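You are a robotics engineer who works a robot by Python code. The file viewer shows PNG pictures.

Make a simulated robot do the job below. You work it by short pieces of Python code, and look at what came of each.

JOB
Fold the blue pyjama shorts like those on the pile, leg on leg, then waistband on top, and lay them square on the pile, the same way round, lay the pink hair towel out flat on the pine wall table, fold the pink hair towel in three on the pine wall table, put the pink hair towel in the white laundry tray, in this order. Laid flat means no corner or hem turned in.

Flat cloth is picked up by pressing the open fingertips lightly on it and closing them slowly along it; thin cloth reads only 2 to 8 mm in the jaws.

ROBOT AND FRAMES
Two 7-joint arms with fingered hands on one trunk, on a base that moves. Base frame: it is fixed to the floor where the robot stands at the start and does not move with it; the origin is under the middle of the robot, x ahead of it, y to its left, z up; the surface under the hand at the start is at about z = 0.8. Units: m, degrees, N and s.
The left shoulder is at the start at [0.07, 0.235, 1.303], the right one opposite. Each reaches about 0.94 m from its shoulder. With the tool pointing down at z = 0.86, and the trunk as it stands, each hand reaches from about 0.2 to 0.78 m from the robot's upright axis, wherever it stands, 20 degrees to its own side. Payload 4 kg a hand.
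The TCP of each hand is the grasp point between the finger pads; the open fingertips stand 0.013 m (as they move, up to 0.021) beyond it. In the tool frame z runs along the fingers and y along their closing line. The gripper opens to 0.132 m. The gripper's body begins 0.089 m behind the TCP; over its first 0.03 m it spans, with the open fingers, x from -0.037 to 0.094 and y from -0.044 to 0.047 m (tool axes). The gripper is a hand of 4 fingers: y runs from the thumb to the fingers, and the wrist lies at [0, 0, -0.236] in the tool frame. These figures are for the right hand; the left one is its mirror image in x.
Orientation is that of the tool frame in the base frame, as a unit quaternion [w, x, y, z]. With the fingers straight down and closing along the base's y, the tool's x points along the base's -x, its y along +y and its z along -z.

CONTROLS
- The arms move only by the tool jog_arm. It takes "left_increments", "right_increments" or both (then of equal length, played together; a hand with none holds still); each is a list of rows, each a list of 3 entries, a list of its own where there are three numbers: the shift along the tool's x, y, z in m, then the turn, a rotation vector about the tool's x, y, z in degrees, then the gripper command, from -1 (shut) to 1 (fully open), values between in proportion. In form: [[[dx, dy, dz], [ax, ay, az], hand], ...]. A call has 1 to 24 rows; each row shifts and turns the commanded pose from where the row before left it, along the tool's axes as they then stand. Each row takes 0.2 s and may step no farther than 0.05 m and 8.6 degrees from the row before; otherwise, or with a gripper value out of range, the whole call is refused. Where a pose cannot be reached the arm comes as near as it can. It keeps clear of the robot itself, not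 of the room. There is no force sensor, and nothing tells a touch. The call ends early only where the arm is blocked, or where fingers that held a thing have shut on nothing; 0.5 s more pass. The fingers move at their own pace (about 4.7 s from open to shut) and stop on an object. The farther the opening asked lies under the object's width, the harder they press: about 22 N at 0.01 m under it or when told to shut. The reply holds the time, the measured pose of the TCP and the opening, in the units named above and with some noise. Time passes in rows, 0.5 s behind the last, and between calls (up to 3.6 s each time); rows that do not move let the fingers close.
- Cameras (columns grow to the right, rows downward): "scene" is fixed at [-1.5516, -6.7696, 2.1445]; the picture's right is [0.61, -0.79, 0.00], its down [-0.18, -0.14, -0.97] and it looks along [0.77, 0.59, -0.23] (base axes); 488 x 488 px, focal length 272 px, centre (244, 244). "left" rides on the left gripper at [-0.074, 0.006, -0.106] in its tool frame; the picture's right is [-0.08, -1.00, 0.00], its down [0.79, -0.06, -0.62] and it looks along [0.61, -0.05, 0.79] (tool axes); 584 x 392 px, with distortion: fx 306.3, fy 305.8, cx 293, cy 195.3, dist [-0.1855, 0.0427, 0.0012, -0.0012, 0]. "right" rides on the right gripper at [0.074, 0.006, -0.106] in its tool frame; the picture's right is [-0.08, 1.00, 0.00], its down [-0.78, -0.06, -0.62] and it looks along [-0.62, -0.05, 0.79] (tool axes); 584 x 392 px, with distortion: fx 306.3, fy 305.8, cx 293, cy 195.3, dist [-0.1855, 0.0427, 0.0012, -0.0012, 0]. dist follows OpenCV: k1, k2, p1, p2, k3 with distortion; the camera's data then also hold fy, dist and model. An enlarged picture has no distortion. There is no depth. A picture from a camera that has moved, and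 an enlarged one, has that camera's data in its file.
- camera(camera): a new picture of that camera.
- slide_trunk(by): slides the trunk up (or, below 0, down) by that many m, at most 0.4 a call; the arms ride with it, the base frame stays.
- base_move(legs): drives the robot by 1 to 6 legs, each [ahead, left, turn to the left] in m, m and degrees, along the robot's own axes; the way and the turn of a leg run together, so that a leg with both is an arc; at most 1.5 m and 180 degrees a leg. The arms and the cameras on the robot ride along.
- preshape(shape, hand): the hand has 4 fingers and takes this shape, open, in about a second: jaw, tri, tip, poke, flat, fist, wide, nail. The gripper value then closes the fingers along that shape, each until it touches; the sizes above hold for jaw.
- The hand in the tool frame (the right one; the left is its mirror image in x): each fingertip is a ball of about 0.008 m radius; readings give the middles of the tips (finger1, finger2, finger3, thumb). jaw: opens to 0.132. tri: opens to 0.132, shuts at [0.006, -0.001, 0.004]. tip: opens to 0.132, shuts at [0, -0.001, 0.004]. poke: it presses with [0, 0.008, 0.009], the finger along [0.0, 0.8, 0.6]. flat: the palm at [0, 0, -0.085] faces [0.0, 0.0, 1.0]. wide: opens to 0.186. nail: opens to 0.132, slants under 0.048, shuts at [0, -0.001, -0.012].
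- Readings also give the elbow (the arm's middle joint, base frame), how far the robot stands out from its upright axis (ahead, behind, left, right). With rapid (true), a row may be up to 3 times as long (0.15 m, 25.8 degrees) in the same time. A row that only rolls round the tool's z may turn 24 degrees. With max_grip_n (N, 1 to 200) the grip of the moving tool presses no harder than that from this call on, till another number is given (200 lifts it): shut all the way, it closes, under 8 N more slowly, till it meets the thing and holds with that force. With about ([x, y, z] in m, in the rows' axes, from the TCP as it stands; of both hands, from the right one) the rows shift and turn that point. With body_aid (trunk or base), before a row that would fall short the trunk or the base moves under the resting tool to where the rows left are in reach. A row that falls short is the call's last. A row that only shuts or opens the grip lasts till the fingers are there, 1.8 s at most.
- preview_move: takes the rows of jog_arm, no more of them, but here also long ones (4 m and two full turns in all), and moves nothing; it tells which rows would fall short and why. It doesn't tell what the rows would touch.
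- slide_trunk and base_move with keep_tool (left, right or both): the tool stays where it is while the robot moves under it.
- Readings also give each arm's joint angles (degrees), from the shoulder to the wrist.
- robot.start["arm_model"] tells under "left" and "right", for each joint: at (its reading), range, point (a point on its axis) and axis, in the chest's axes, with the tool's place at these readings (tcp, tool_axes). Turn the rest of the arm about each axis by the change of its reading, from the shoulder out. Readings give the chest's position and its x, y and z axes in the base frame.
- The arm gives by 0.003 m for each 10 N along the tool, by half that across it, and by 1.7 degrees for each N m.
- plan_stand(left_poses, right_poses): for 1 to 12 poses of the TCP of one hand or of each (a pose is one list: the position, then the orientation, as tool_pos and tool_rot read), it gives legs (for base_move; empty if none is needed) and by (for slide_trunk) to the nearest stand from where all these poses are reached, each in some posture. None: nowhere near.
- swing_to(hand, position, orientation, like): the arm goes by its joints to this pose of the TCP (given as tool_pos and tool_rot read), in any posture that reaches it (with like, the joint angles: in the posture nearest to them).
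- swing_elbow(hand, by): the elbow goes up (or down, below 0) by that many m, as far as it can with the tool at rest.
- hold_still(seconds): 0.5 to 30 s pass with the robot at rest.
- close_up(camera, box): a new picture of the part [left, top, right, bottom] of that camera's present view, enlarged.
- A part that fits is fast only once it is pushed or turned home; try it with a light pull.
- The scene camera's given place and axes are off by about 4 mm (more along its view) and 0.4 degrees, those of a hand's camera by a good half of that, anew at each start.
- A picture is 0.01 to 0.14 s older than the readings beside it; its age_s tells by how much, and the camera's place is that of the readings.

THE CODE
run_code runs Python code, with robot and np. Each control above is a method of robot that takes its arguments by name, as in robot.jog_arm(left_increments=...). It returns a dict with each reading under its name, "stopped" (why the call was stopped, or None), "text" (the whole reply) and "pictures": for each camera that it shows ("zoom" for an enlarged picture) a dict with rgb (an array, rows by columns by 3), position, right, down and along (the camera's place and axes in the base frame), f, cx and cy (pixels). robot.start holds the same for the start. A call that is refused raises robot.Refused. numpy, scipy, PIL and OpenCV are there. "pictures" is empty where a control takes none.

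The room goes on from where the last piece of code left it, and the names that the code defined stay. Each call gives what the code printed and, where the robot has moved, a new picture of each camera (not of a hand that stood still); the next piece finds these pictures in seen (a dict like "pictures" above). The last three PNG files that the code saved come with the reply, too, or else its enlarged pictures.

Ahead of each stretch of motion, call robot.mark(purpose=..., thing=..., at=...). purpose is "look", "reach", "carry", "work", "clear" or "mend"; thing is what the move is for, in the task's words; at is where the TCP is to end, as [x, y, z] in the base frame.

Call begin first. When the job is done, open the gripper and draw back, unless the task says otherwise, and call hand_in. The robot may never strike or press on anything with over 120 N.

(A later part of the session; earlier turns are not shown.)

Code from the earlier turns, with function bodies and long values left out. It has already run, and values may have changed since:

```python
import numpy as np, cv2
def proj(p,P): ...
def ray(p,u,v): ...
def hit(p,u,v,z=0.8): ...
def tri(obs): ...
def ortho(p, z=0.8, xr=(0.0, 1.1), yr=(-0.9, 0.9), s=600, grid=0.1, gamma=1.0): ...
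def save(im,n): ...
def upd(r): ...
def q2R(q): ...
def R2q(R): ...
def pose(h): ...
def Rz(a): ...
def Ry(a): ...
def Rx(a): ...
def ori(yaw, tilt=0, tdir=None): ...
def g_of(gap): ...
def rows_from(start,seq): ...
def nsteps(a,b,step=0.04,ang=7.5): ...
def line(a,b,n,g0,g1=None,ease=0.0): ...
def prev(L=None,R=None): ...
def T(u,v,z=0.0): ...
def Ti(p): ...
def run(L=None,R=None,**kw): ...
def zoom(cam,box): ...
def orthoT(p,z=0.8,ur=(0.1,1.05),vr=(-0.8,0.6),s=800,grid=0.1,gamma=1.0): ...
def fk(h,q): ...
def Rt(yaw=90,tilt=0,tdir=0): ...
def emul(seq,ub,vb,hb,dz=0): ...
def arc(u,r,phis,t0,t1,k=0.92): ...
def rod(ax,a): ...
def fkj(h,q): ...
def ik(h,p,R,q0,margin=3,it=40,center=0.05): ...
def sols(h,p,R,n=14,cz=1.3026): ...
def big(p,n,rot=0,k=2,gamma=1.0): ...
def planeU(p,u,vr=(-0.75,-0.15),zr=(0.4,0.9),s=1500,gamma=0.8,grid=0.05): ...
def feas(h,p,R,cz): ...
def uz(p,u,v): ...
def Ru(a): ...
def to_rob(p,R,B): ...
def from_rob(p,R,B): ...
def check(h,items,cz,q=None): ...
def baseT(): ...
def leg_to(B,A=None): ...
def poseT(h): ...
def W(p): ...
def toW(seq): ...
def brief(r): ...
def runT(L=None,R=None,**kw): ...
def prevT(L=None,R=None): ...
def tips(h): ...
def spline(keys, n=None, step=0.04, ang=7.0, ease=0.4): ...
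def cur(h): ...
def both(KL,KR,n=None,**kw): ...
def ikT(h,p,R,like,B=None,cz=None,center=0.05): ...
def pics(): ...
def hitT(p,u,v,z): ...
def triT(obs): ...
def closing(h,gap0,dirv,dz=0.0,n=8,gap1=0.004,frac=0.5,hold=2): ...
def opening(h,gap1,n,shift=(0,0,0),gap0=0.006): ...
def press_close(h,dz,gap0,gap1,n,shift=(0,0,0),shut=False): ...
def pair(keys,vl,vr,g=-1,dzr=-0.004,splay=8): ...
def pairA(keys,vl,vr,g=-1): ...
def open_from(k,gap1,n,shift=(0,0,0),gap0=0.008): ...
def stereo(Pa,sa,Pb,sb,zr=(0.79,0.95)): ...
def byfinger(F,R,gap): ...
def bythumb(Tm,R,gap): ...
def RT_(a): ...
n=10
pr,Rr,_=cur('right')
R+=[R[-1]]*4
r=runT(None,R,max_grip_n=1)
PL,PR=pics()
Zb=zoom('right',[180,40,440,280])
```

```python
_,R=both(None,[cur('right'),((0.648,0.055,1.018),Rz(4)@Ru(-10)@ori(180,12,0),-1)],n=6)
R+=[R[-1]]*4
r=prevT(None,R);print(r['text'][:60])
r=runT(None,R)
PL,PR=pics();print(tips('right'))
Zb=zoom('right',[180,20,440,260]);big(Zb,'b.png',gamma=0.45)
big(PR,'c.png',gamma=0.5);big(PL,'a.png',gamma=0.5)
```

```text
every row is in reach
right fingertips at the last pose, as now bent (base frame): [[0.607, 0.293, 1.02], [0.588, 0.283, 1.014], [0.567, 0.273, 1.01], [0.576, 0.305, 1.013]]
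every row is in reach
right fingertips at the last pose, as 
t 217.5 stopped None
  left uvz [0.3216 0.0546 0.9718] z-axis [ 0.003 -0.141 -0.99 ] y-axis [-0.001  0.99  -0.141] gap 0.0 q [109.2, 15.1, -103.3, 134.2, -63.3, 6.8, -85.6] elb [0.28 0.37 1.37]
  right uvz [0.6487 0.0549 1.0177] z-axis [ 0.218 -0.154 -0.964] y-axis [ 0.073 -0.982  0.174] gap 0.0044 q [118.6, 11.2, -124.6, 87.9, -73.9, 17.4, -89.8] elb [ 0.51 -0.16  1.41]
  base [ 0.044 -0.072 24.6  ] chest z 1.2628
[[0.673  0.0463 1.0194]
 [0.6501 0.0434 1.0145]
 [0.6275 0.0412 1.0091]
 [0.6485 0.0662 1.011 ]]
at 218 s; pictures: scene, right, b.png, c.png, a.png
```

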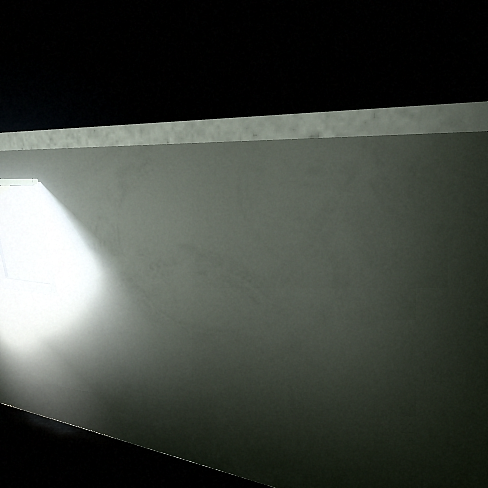

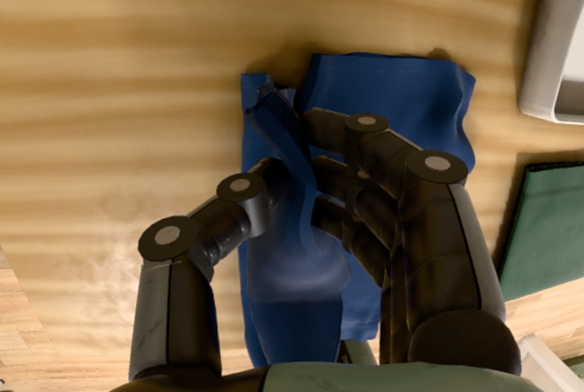

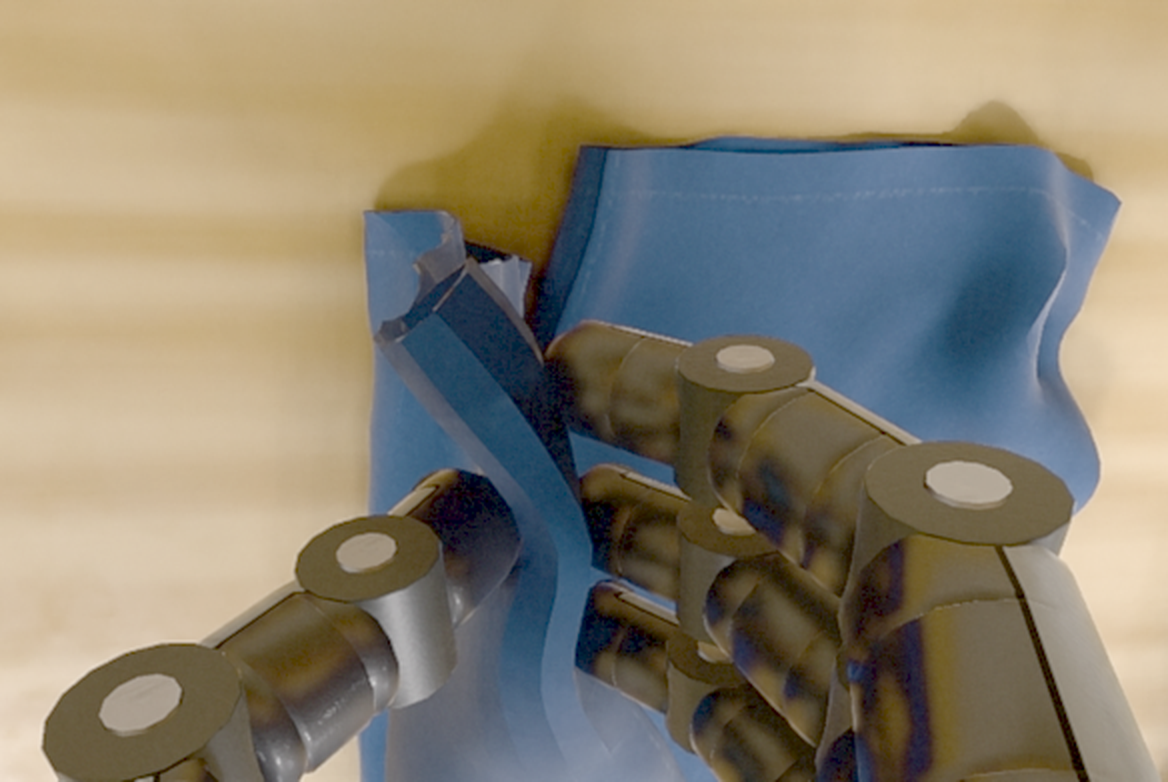

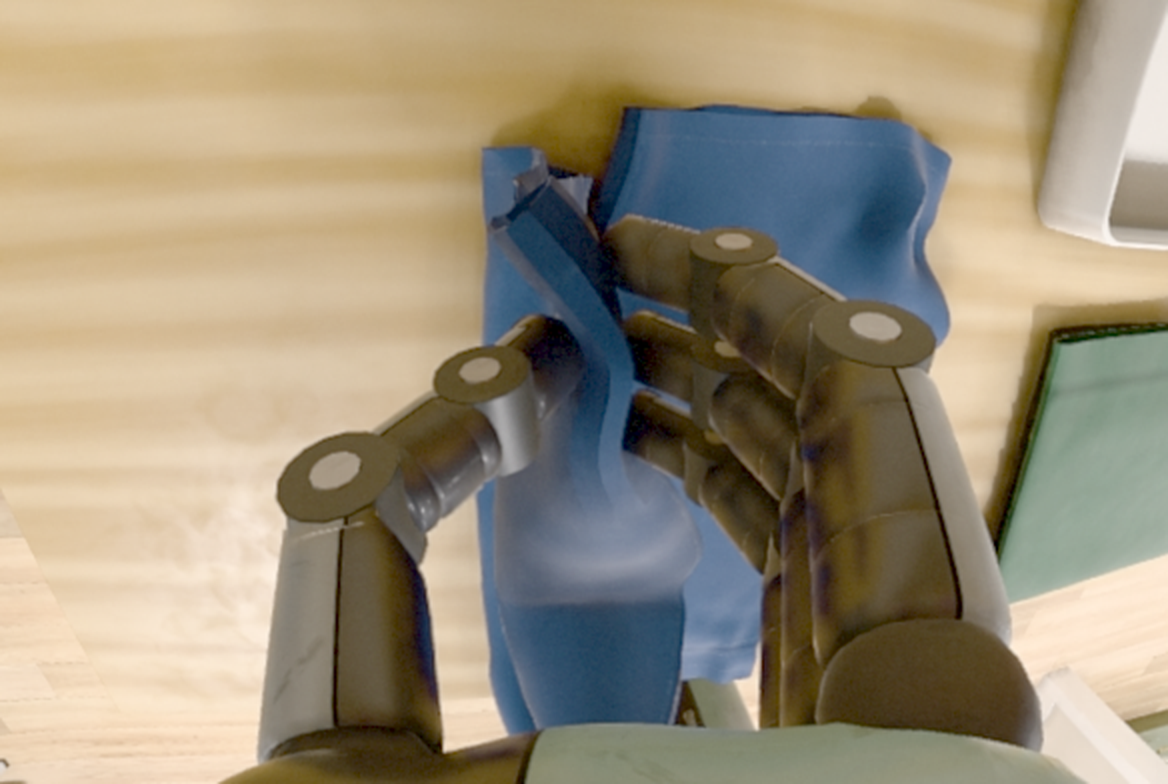

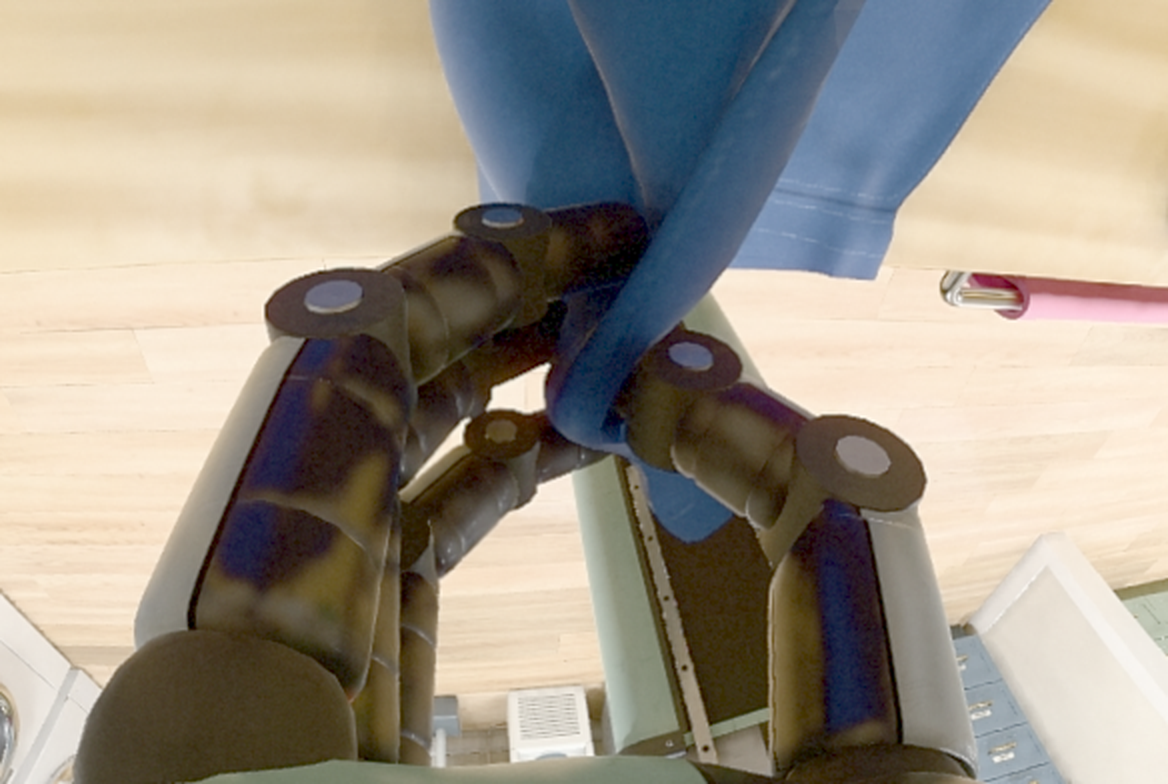

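```python
robot.mark(purpose='work',thing='blue pyjama shorts, leg on leg',at=W((0.662,-0.23,0.845)))
pr,Rr,_=cur('right')
L,R=both([cur('left'),((0.332,0.042,0.975),Ru(-9)@ori(0),-1)],[cur('right'),((0.655,0.04,1.045),Rz(2)@Ru(-8)@ori(180,14,0),-1),((0.663,0.0,1.056),Ru(-6)@ori(180,15,0),-1)],n=6)
L=[cur('left')]+L;R=[cur('right')]+R
r=runT(L,R,max_grip_n=200)
PL,PR=pics();print(tips('right'),tips('left'))
Zb=zoom('right',[180,20,440,260]);big(Zb,'b.png',gamma=0.45)
B=orthoT(PR,0.806,(0.2,0.8),(-0.35,0.3),1400,0.05,0.55);save(B,'c.png');big(PL,'a.png',gamma=0.5)
```

```text
t 220.0 stopped None
  left uvz [0.3315 0.0414 0.9755] z-axis [-0.005 -0.151 -0.988] y-axis [-0.002  0.988 -0.151] gap 0.0 q [108.9, 13.4, -102.5, 131.5, -63.2, 8.2, -86.0] elb [0.29 0.36 1.37]
  right uvz [ 6.6290e-01 -1.0000e-04  1.0553e+00] z-axis [ 0.261 -0.101 -0.96 ] y-axis [-0.002 -0.995  0.105] gap 0.0019 q [124.4, 22.9, -123.6, 98.3, -74.5, 13.5, -86.7] elb [ 0.51 -0.24  1.44]
  base [ 0.044 -0.072 24.6  ] chest z 1.2628
[[ 6.8520e-01 -3.0000e-04  1.0605e+00]
 [ 6.6390e-01 -1.3300e-02  1.0514e+00]
 [ 6.4110e-01 -1.9000e-03  1.0478e+00]
 [ 6.6300e-01  6.6000e-03  1.0524e+00]] [[0.3551 0.0402 0.9747]
 [0.3311 0.0522 0.9665]
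 [0.3081 0.0407 0.9753]
 [0.3315 0.0375 0.9755]]
at 220 s; pictures: scene, right, left, b.png, c.png, a.png
```

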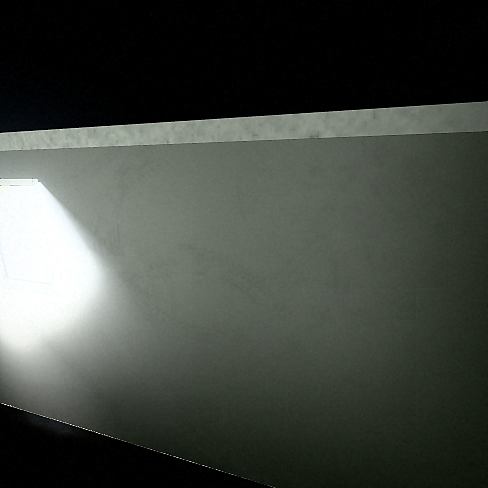

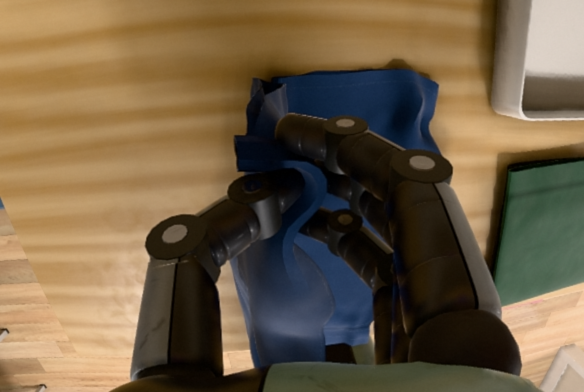

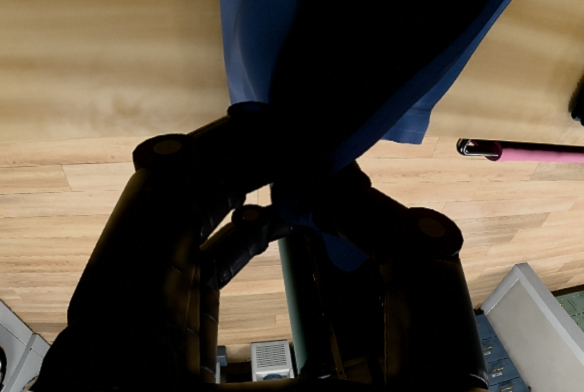

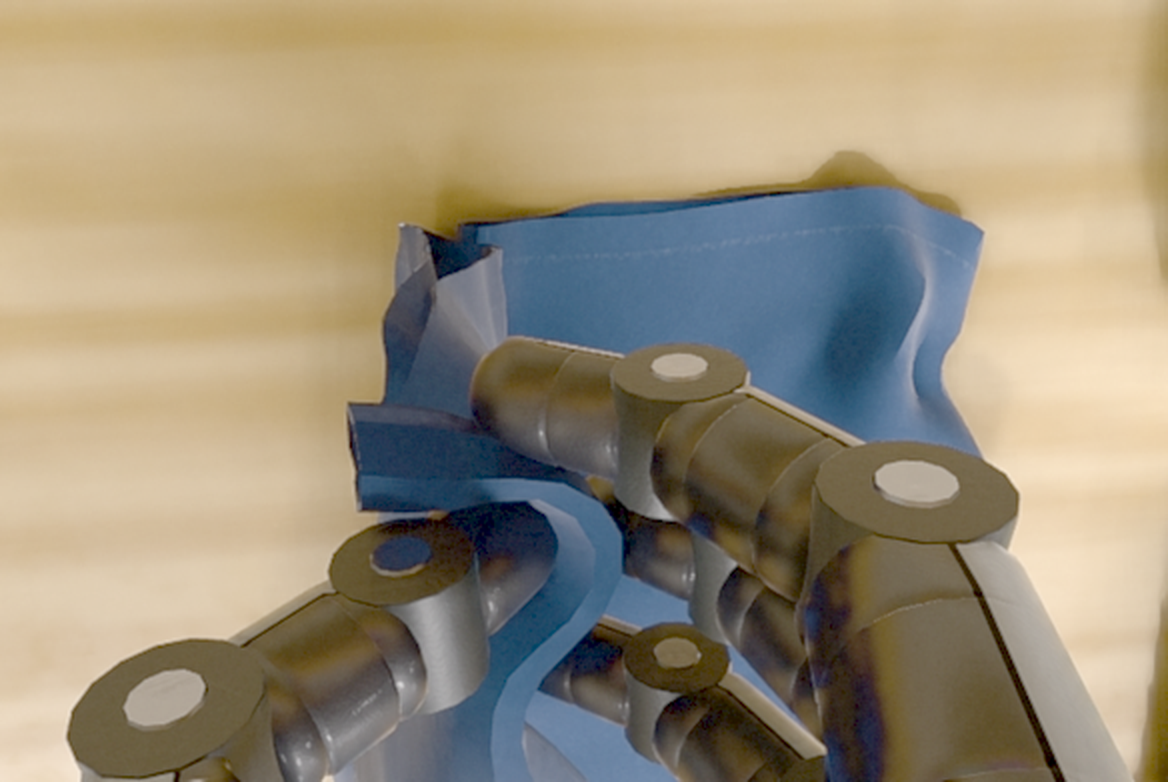

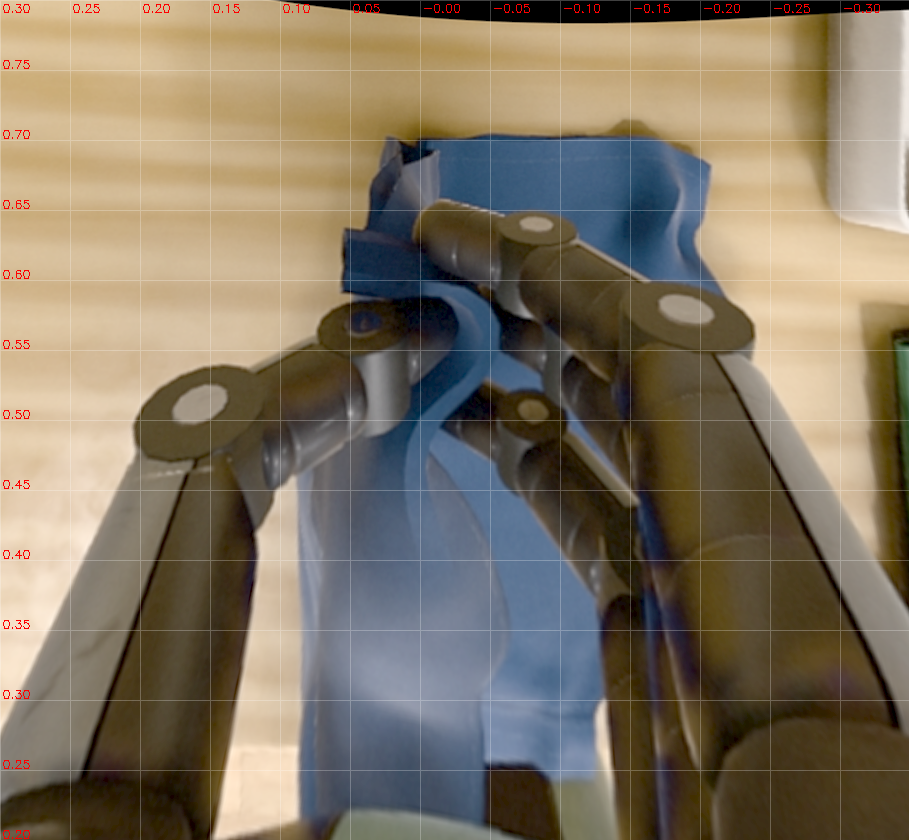

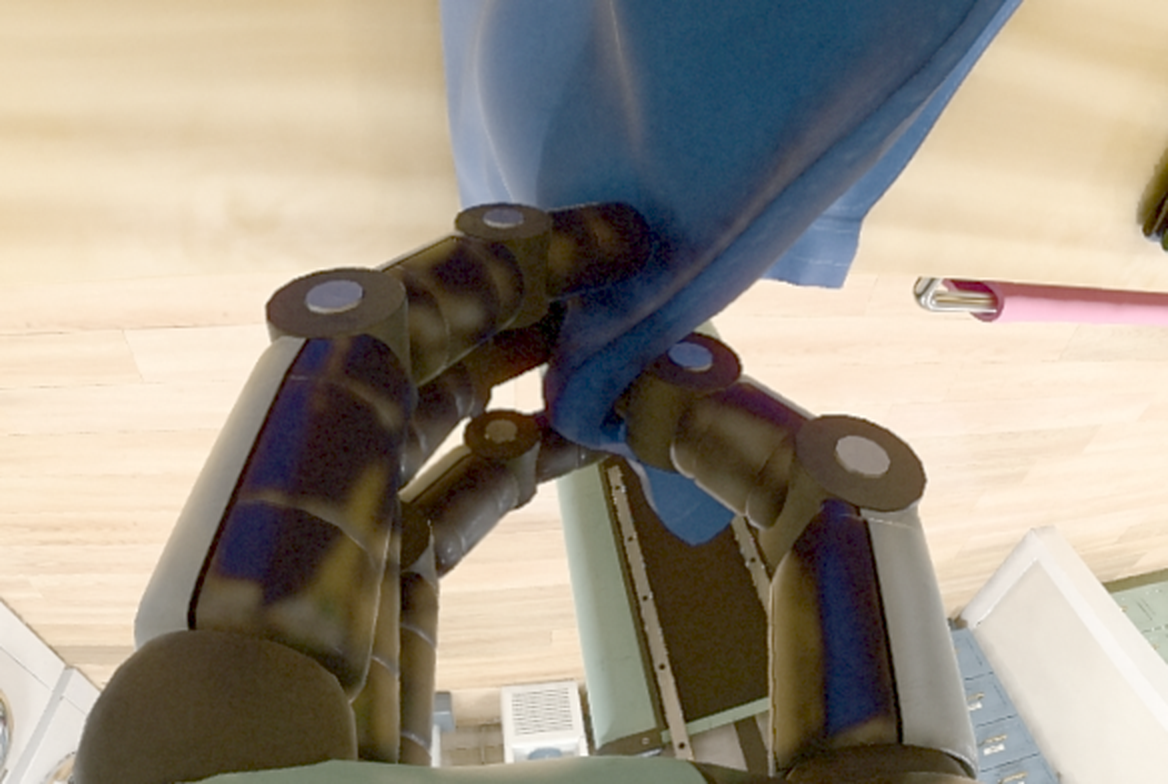

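```python
Zb=zoom('right',[235,62,315,142]);big(Zb,'b.png',gamma=0.4)
```

```text
at 220 s; pictures: b.png
```

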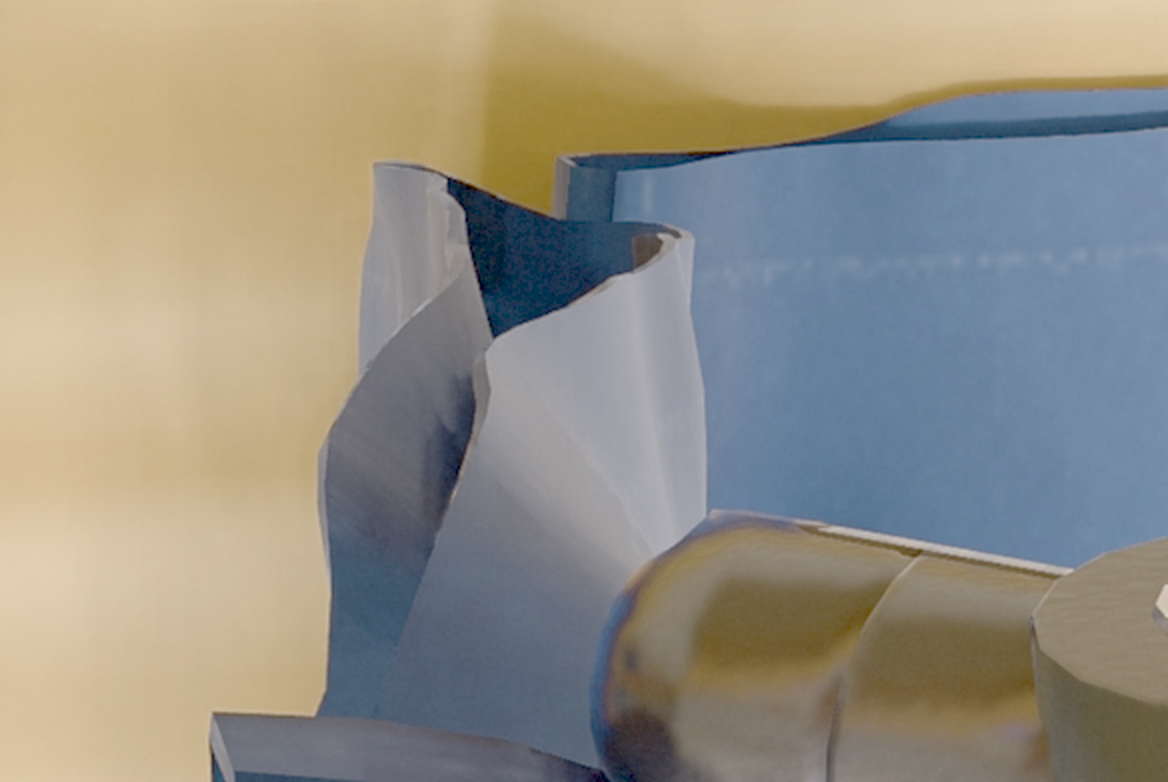

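```python
KL=[cur('left'),((0.333,0.002,0.95),Ru(-11)@ori(0),-1),((0.333,-0.048,0.907),Ru(-13)@ori(0),-1),((0.333,-0.093,0.866),Ru(-14)@ori(0),-1),((0.333,-0.120,0.838),Ru(-14)@ori(0),-1)]
KR=[cur('right'),((0.663,-0.06,1.012),Ru(-12)@ori(180,13,0),-1),((0.663,-0.125,0.952),Ru(-20)@ori(180,9,0),-1),((0.662,-0.19,0.892),Ru(-28)@ori(180,5,0),-1),((0.661,-0.233,0.853),Ru(-33)@ori(180,2,0),-1)]
L,R=both(KL,KR,n=16)
r=prevT(L,R);print(r['text'][:60])
if 'every row' in r['text']:
    r=runT(L,R)
    PL,PR=pics();print(tips('right'),tips('left'))
    big(PL,'a.png',gamma=0.5);big(PR,'b.png',gamma=0.5)
    A=orthoT(PL,0.81,(0.2,0.8),(-0.35,0.2),1400,0.05,0.55);B=orthoT(PR,0.81,(0.2,0.8),(-0.35,0.2),1400,0.05,0.55);save(np.hstack([A,B]),'c.png')
```

```text
every row is in reach
left fingertips at the last pose, as now bent (base frame): [[0.375, 0.021, 0.837], [0.35, 0.023, 0.828], [0.333, 0.004, 0.837], [0.355, 0.01, 0.838]]
right fingertips at the last pose, as now bent (base frame): [[0.721, 0.041, 0.853], [0.705, 0.02, 0.856], [0.68, 0.021, 0.852], [0.699, 0.036, 0.848]]
every row is in reach
left fingertips at the last pose, as n
t 224.6 stopped None
  left uvz [ 0.3335 -0.1199  0.8388] z-axis [ 0.001 -0.243 -0.97 ] y-axis [ 0.001  0.97  -0.243] gap 0.0 q [89.3, -12.6, -112.2, 110.1, -55.4, -9.7, -85.7] elb [0.35 0.22 1.25]
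  right uvz [ 0.6611 -0.2326  0.8527] z-axis [ 0.037 -0.542 -0.84 ] y-axis [ 0.002 -0.84   0.542] gap 0.0013 q [103.7, 26.3, -144.0, 89.4, -75.1, 7.1, -98.9] elb [ 0.55 -0.25  1.31]
  base [ 0.044 -0.072 24.6  ] chest z 1.2621
[[ 0.684  -0.2331  0.8531]
 [ 0.6616 -0.2462  0.8546]
 [ 0.6389 -0.2344  0.8507]
 [ 0.6608 -0.2286  0.8491]] [[ 0.3571 -0.1211  0.8382]
 [ 0.3332 -0.11    0.8288]
 [ 0.3101 -0.1206  0.8385]
 [ 0.3335 -0.1238  0.8392]]
at 225 s; pictures: scene, right, left, a.png, b.png, c.png
```

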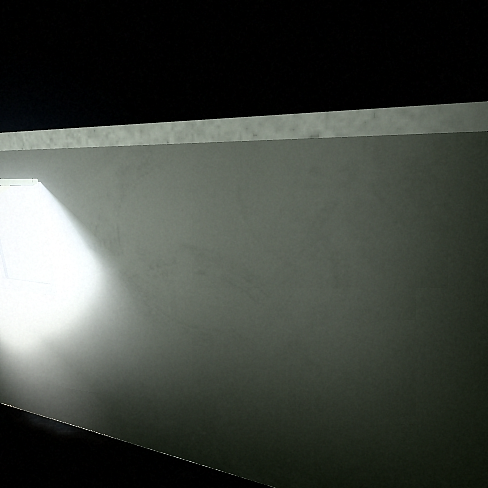

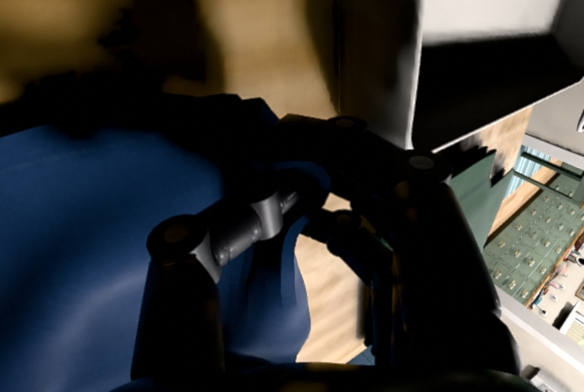

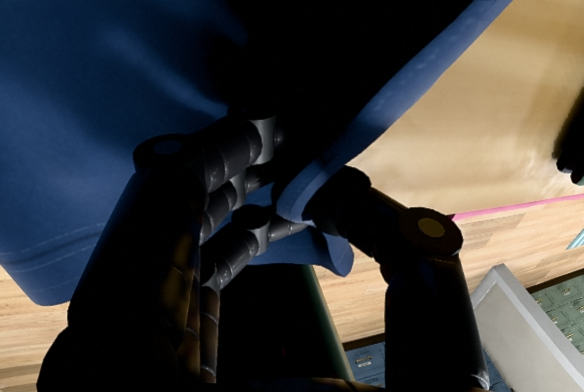

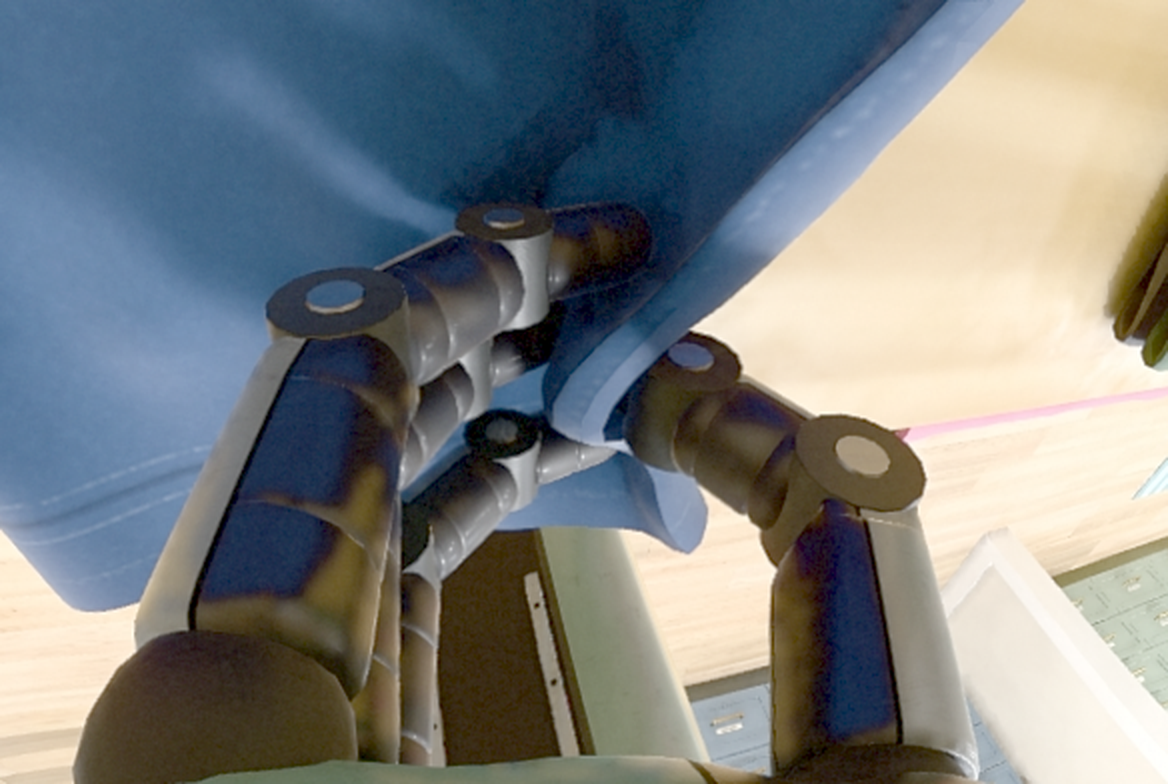

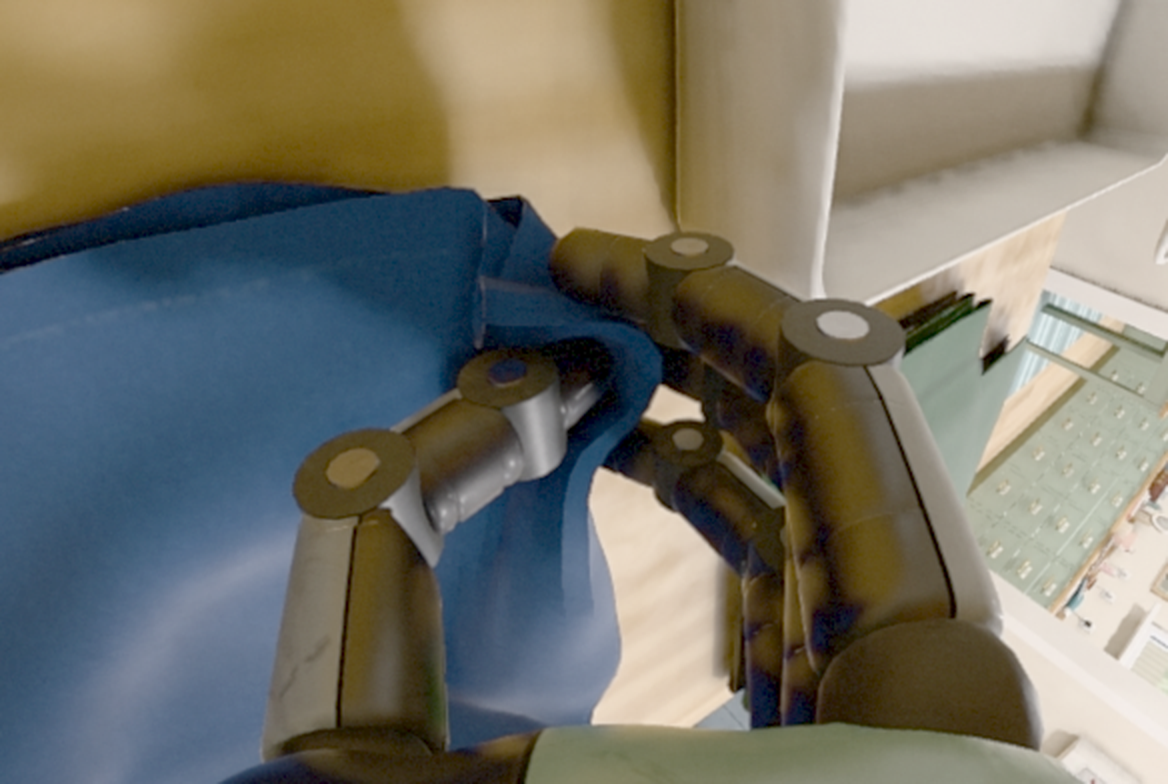

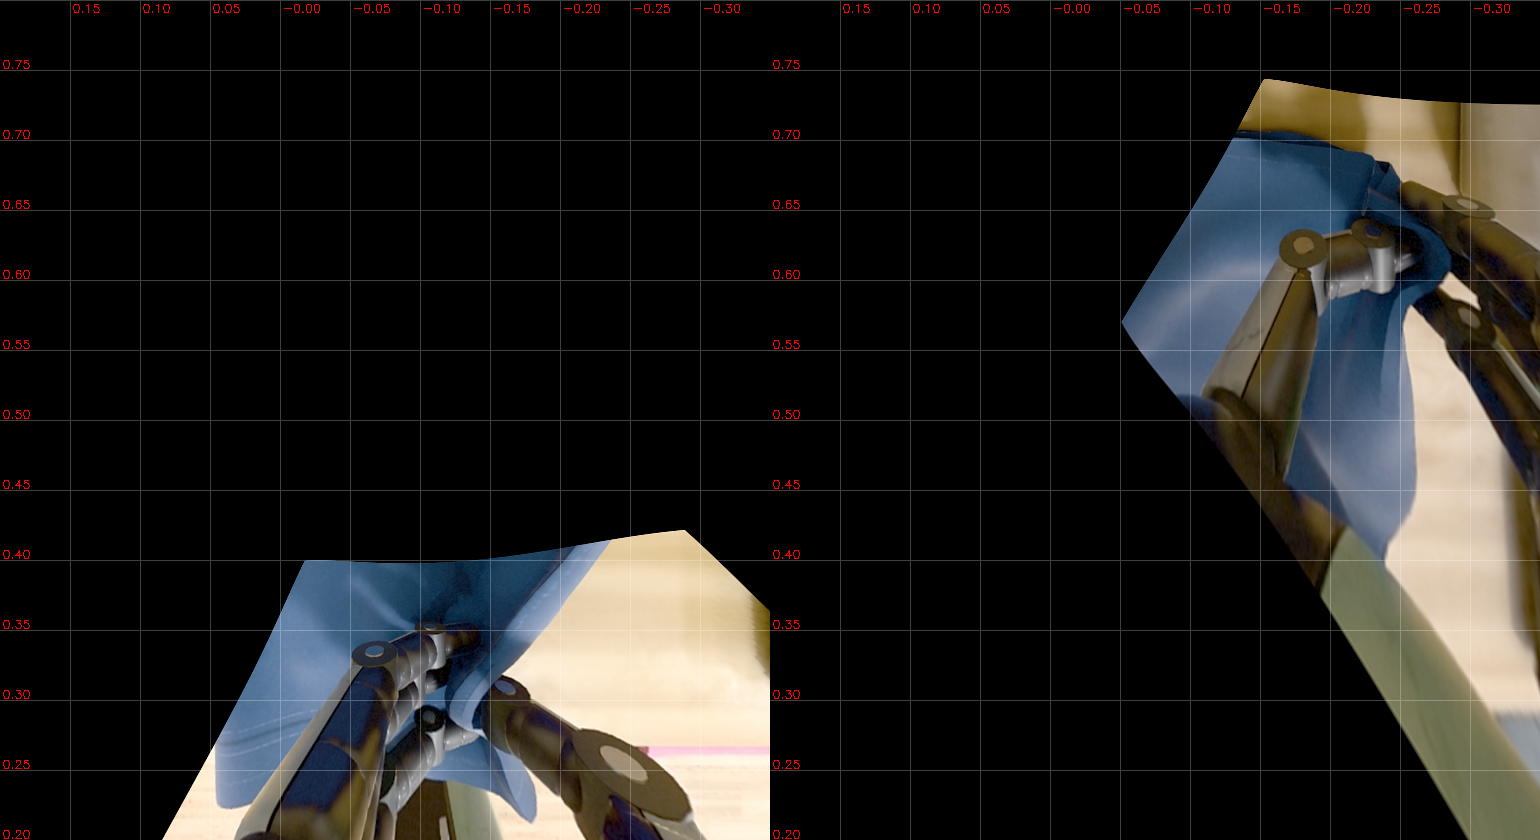

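```python
robot.mark(purpose='clear',thing='blue pyjama shorts',at=W((0.60,-0.14,1.02)))
kl=cur('left');kr=cur('right')
L=open_from(kl,0.06,9,shift=(0,-0.028,0.008));R=open_from(kr,0.045,9,shift=(0,0.012,0.014))
L2,R2=both([L[-1],((0.335,-0.14,0.90),Ru(-14)@ori(0,3),g_of(0.07)),((0.36,-0.08,0.97),Ru(-8)@ori(0,12),g_of(0.08))],[R[-1],((0.655,-0.205,0.92),Ru(-24)@ori(180,7,0),g_of(0.06)),((0.63,-0.14,1.03),Ru(-3)@ori(180,22,0),g_of(0.09))],n=9)
r=prevT(L+L2,R+R2);print(r['text'][:300])
if 'every row' in r['text']:
    r=runT(L+L2,R+R2)
    PL,PR=pics()
    big(PL,'a.png',gamma=0.5);big(PR,'b.png',gamma=0.5)
    A=orthoT(PL,0.81,(0.17,0.8),(-0.35,0.2),1400,0.05,0.55);B=orthoT(PR,0.81,(0.17,0.8),(-0.35,0.2),1400,0.05,0.55);save(np.hstack([A,B]),'c.png')
```

```text
every row is in reach
left fingertips at the last pose, as now bent (base frame): [[0.384, 0.069, 0.973], [0.36, 0.072, 0.961], [0.343, 0.051, 0.964], [0.364, 0.057, 0.969]]
right fingertips at the last pose, as now bent (base frame): [[0.657, 0.115, 1.038], [0.644, 0.095, 1.025], [0.618, 0.098, 1.02], [0.635, 0.111, 1.029]]
every row is in reach
left fingertips at the last pose, as now bent (base frame): [[0.384, 0.069, 0.973], [0.36, 0.072, 0.961], [0.343, 0.051, 0.964], [0.364, 0.057, 0.969]]
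right fingertips at the last pose, as now bent (base frame): [[0.657, 0.115, 1.038], [0.644, 0.095, 1.025], [0.618, 0.098, 1.0
t 229.5 stopped None
  left uvz [ 0.3592 -0.08    0.9693] z-axis [ 0.208 -0.142 -0.968] y-axis [-0.001  0.989 -0.145] gap 0.0688 q [106.7, -9.4, -97.3, 123.5, -68.7, -6.0, -70.8] elb [0.34 0.23 1.36]
  right uvz [ 0.6311 -0.1401  1.0309] z-axis [ 0.374 -0.051 -0.926] y-axis [-0.003 -0.999  0.054] gap 0.0711 q [133.9, 46.6, -132.8, 127.3, -72.2, -3.7, -83.0] elb [ 0.49 -0.39  1.42]
  base [ 0.044 -0.072 24.6  ] chest z 1.2623
at 230 s; pictures: scene, right, left, a.png, b.png, c.png
```

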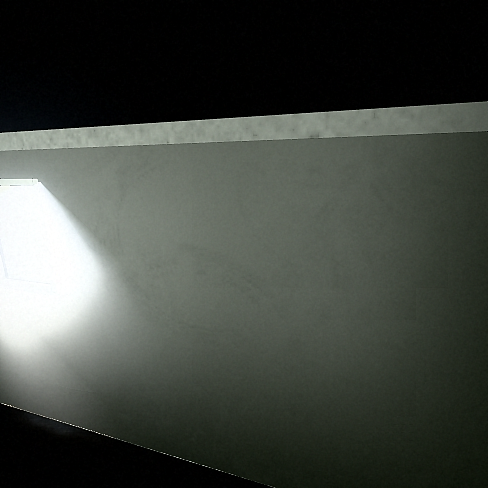

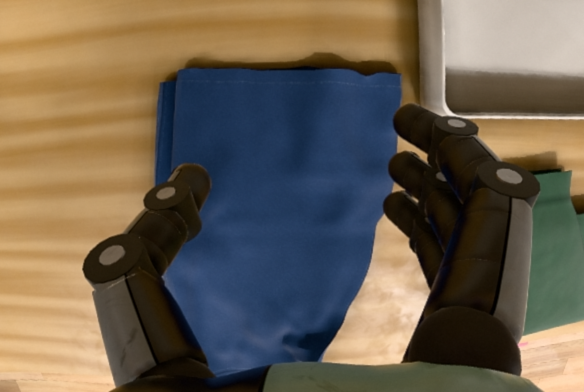

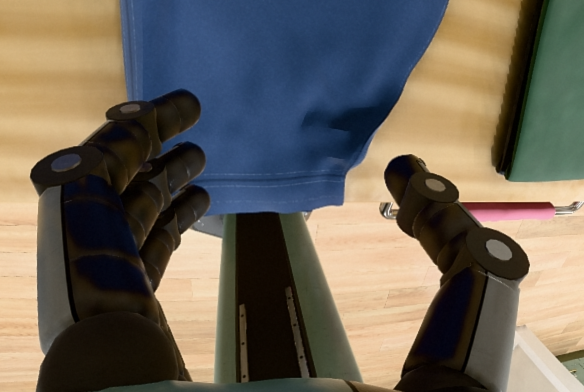

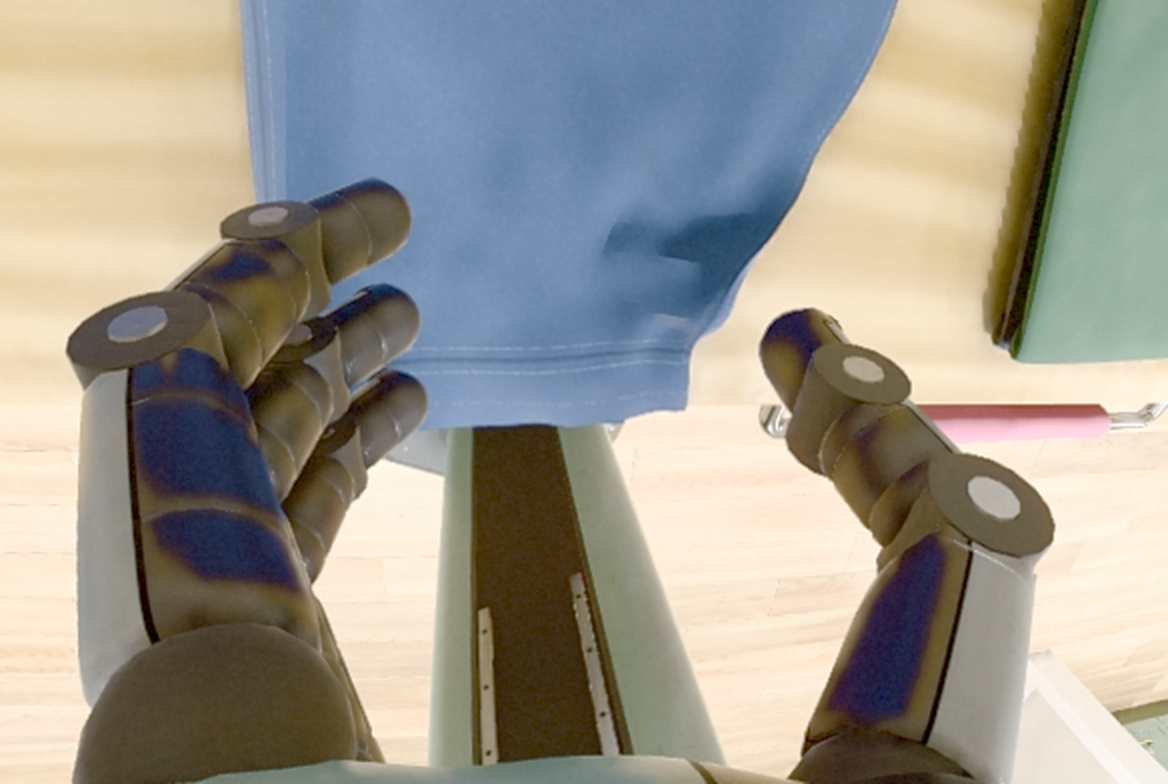

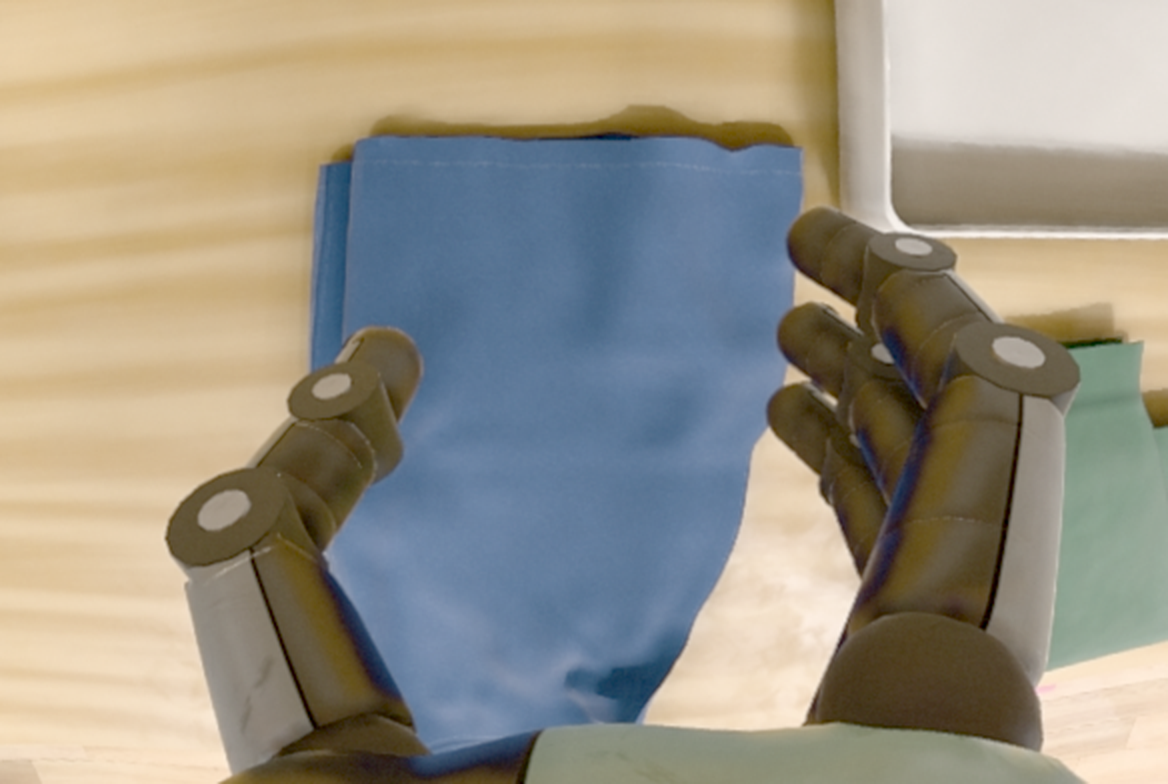

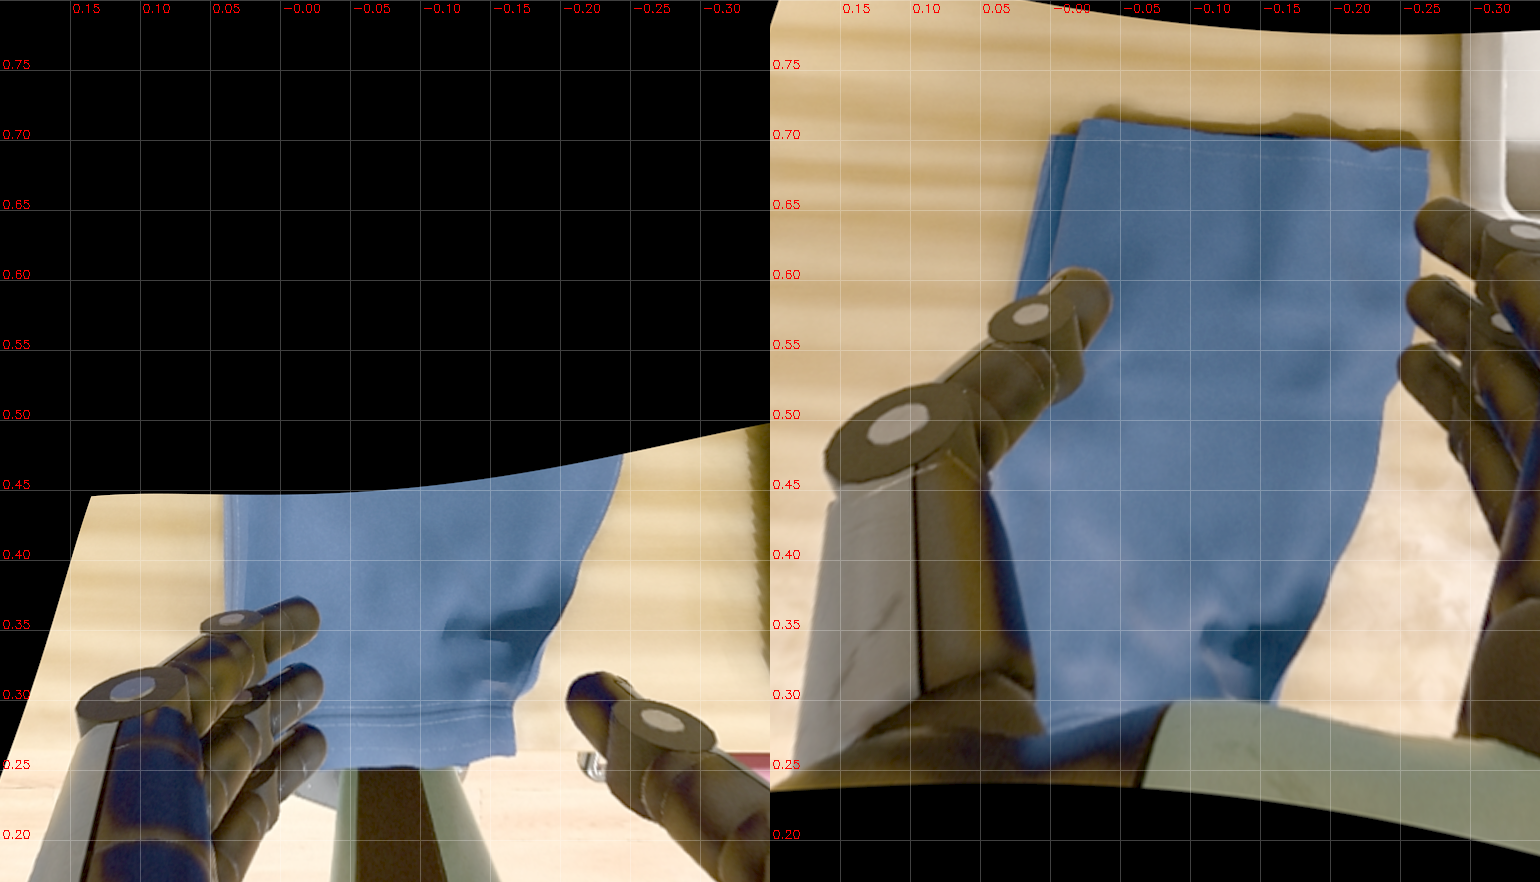

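```python
Z=zoom('right',[140,55,230,175]);big(Z,'a.png',gamma=0.45)
Z=zoom('right',[290,40,420,130]);big(Z,'b.png',gamma=0.45)
Z=zoom('left',[200,100,400,230]);big(Z,'c.png',gamma=0.45)
```

```text
at 230 s; pictures: a.png, b.png, c.png
```

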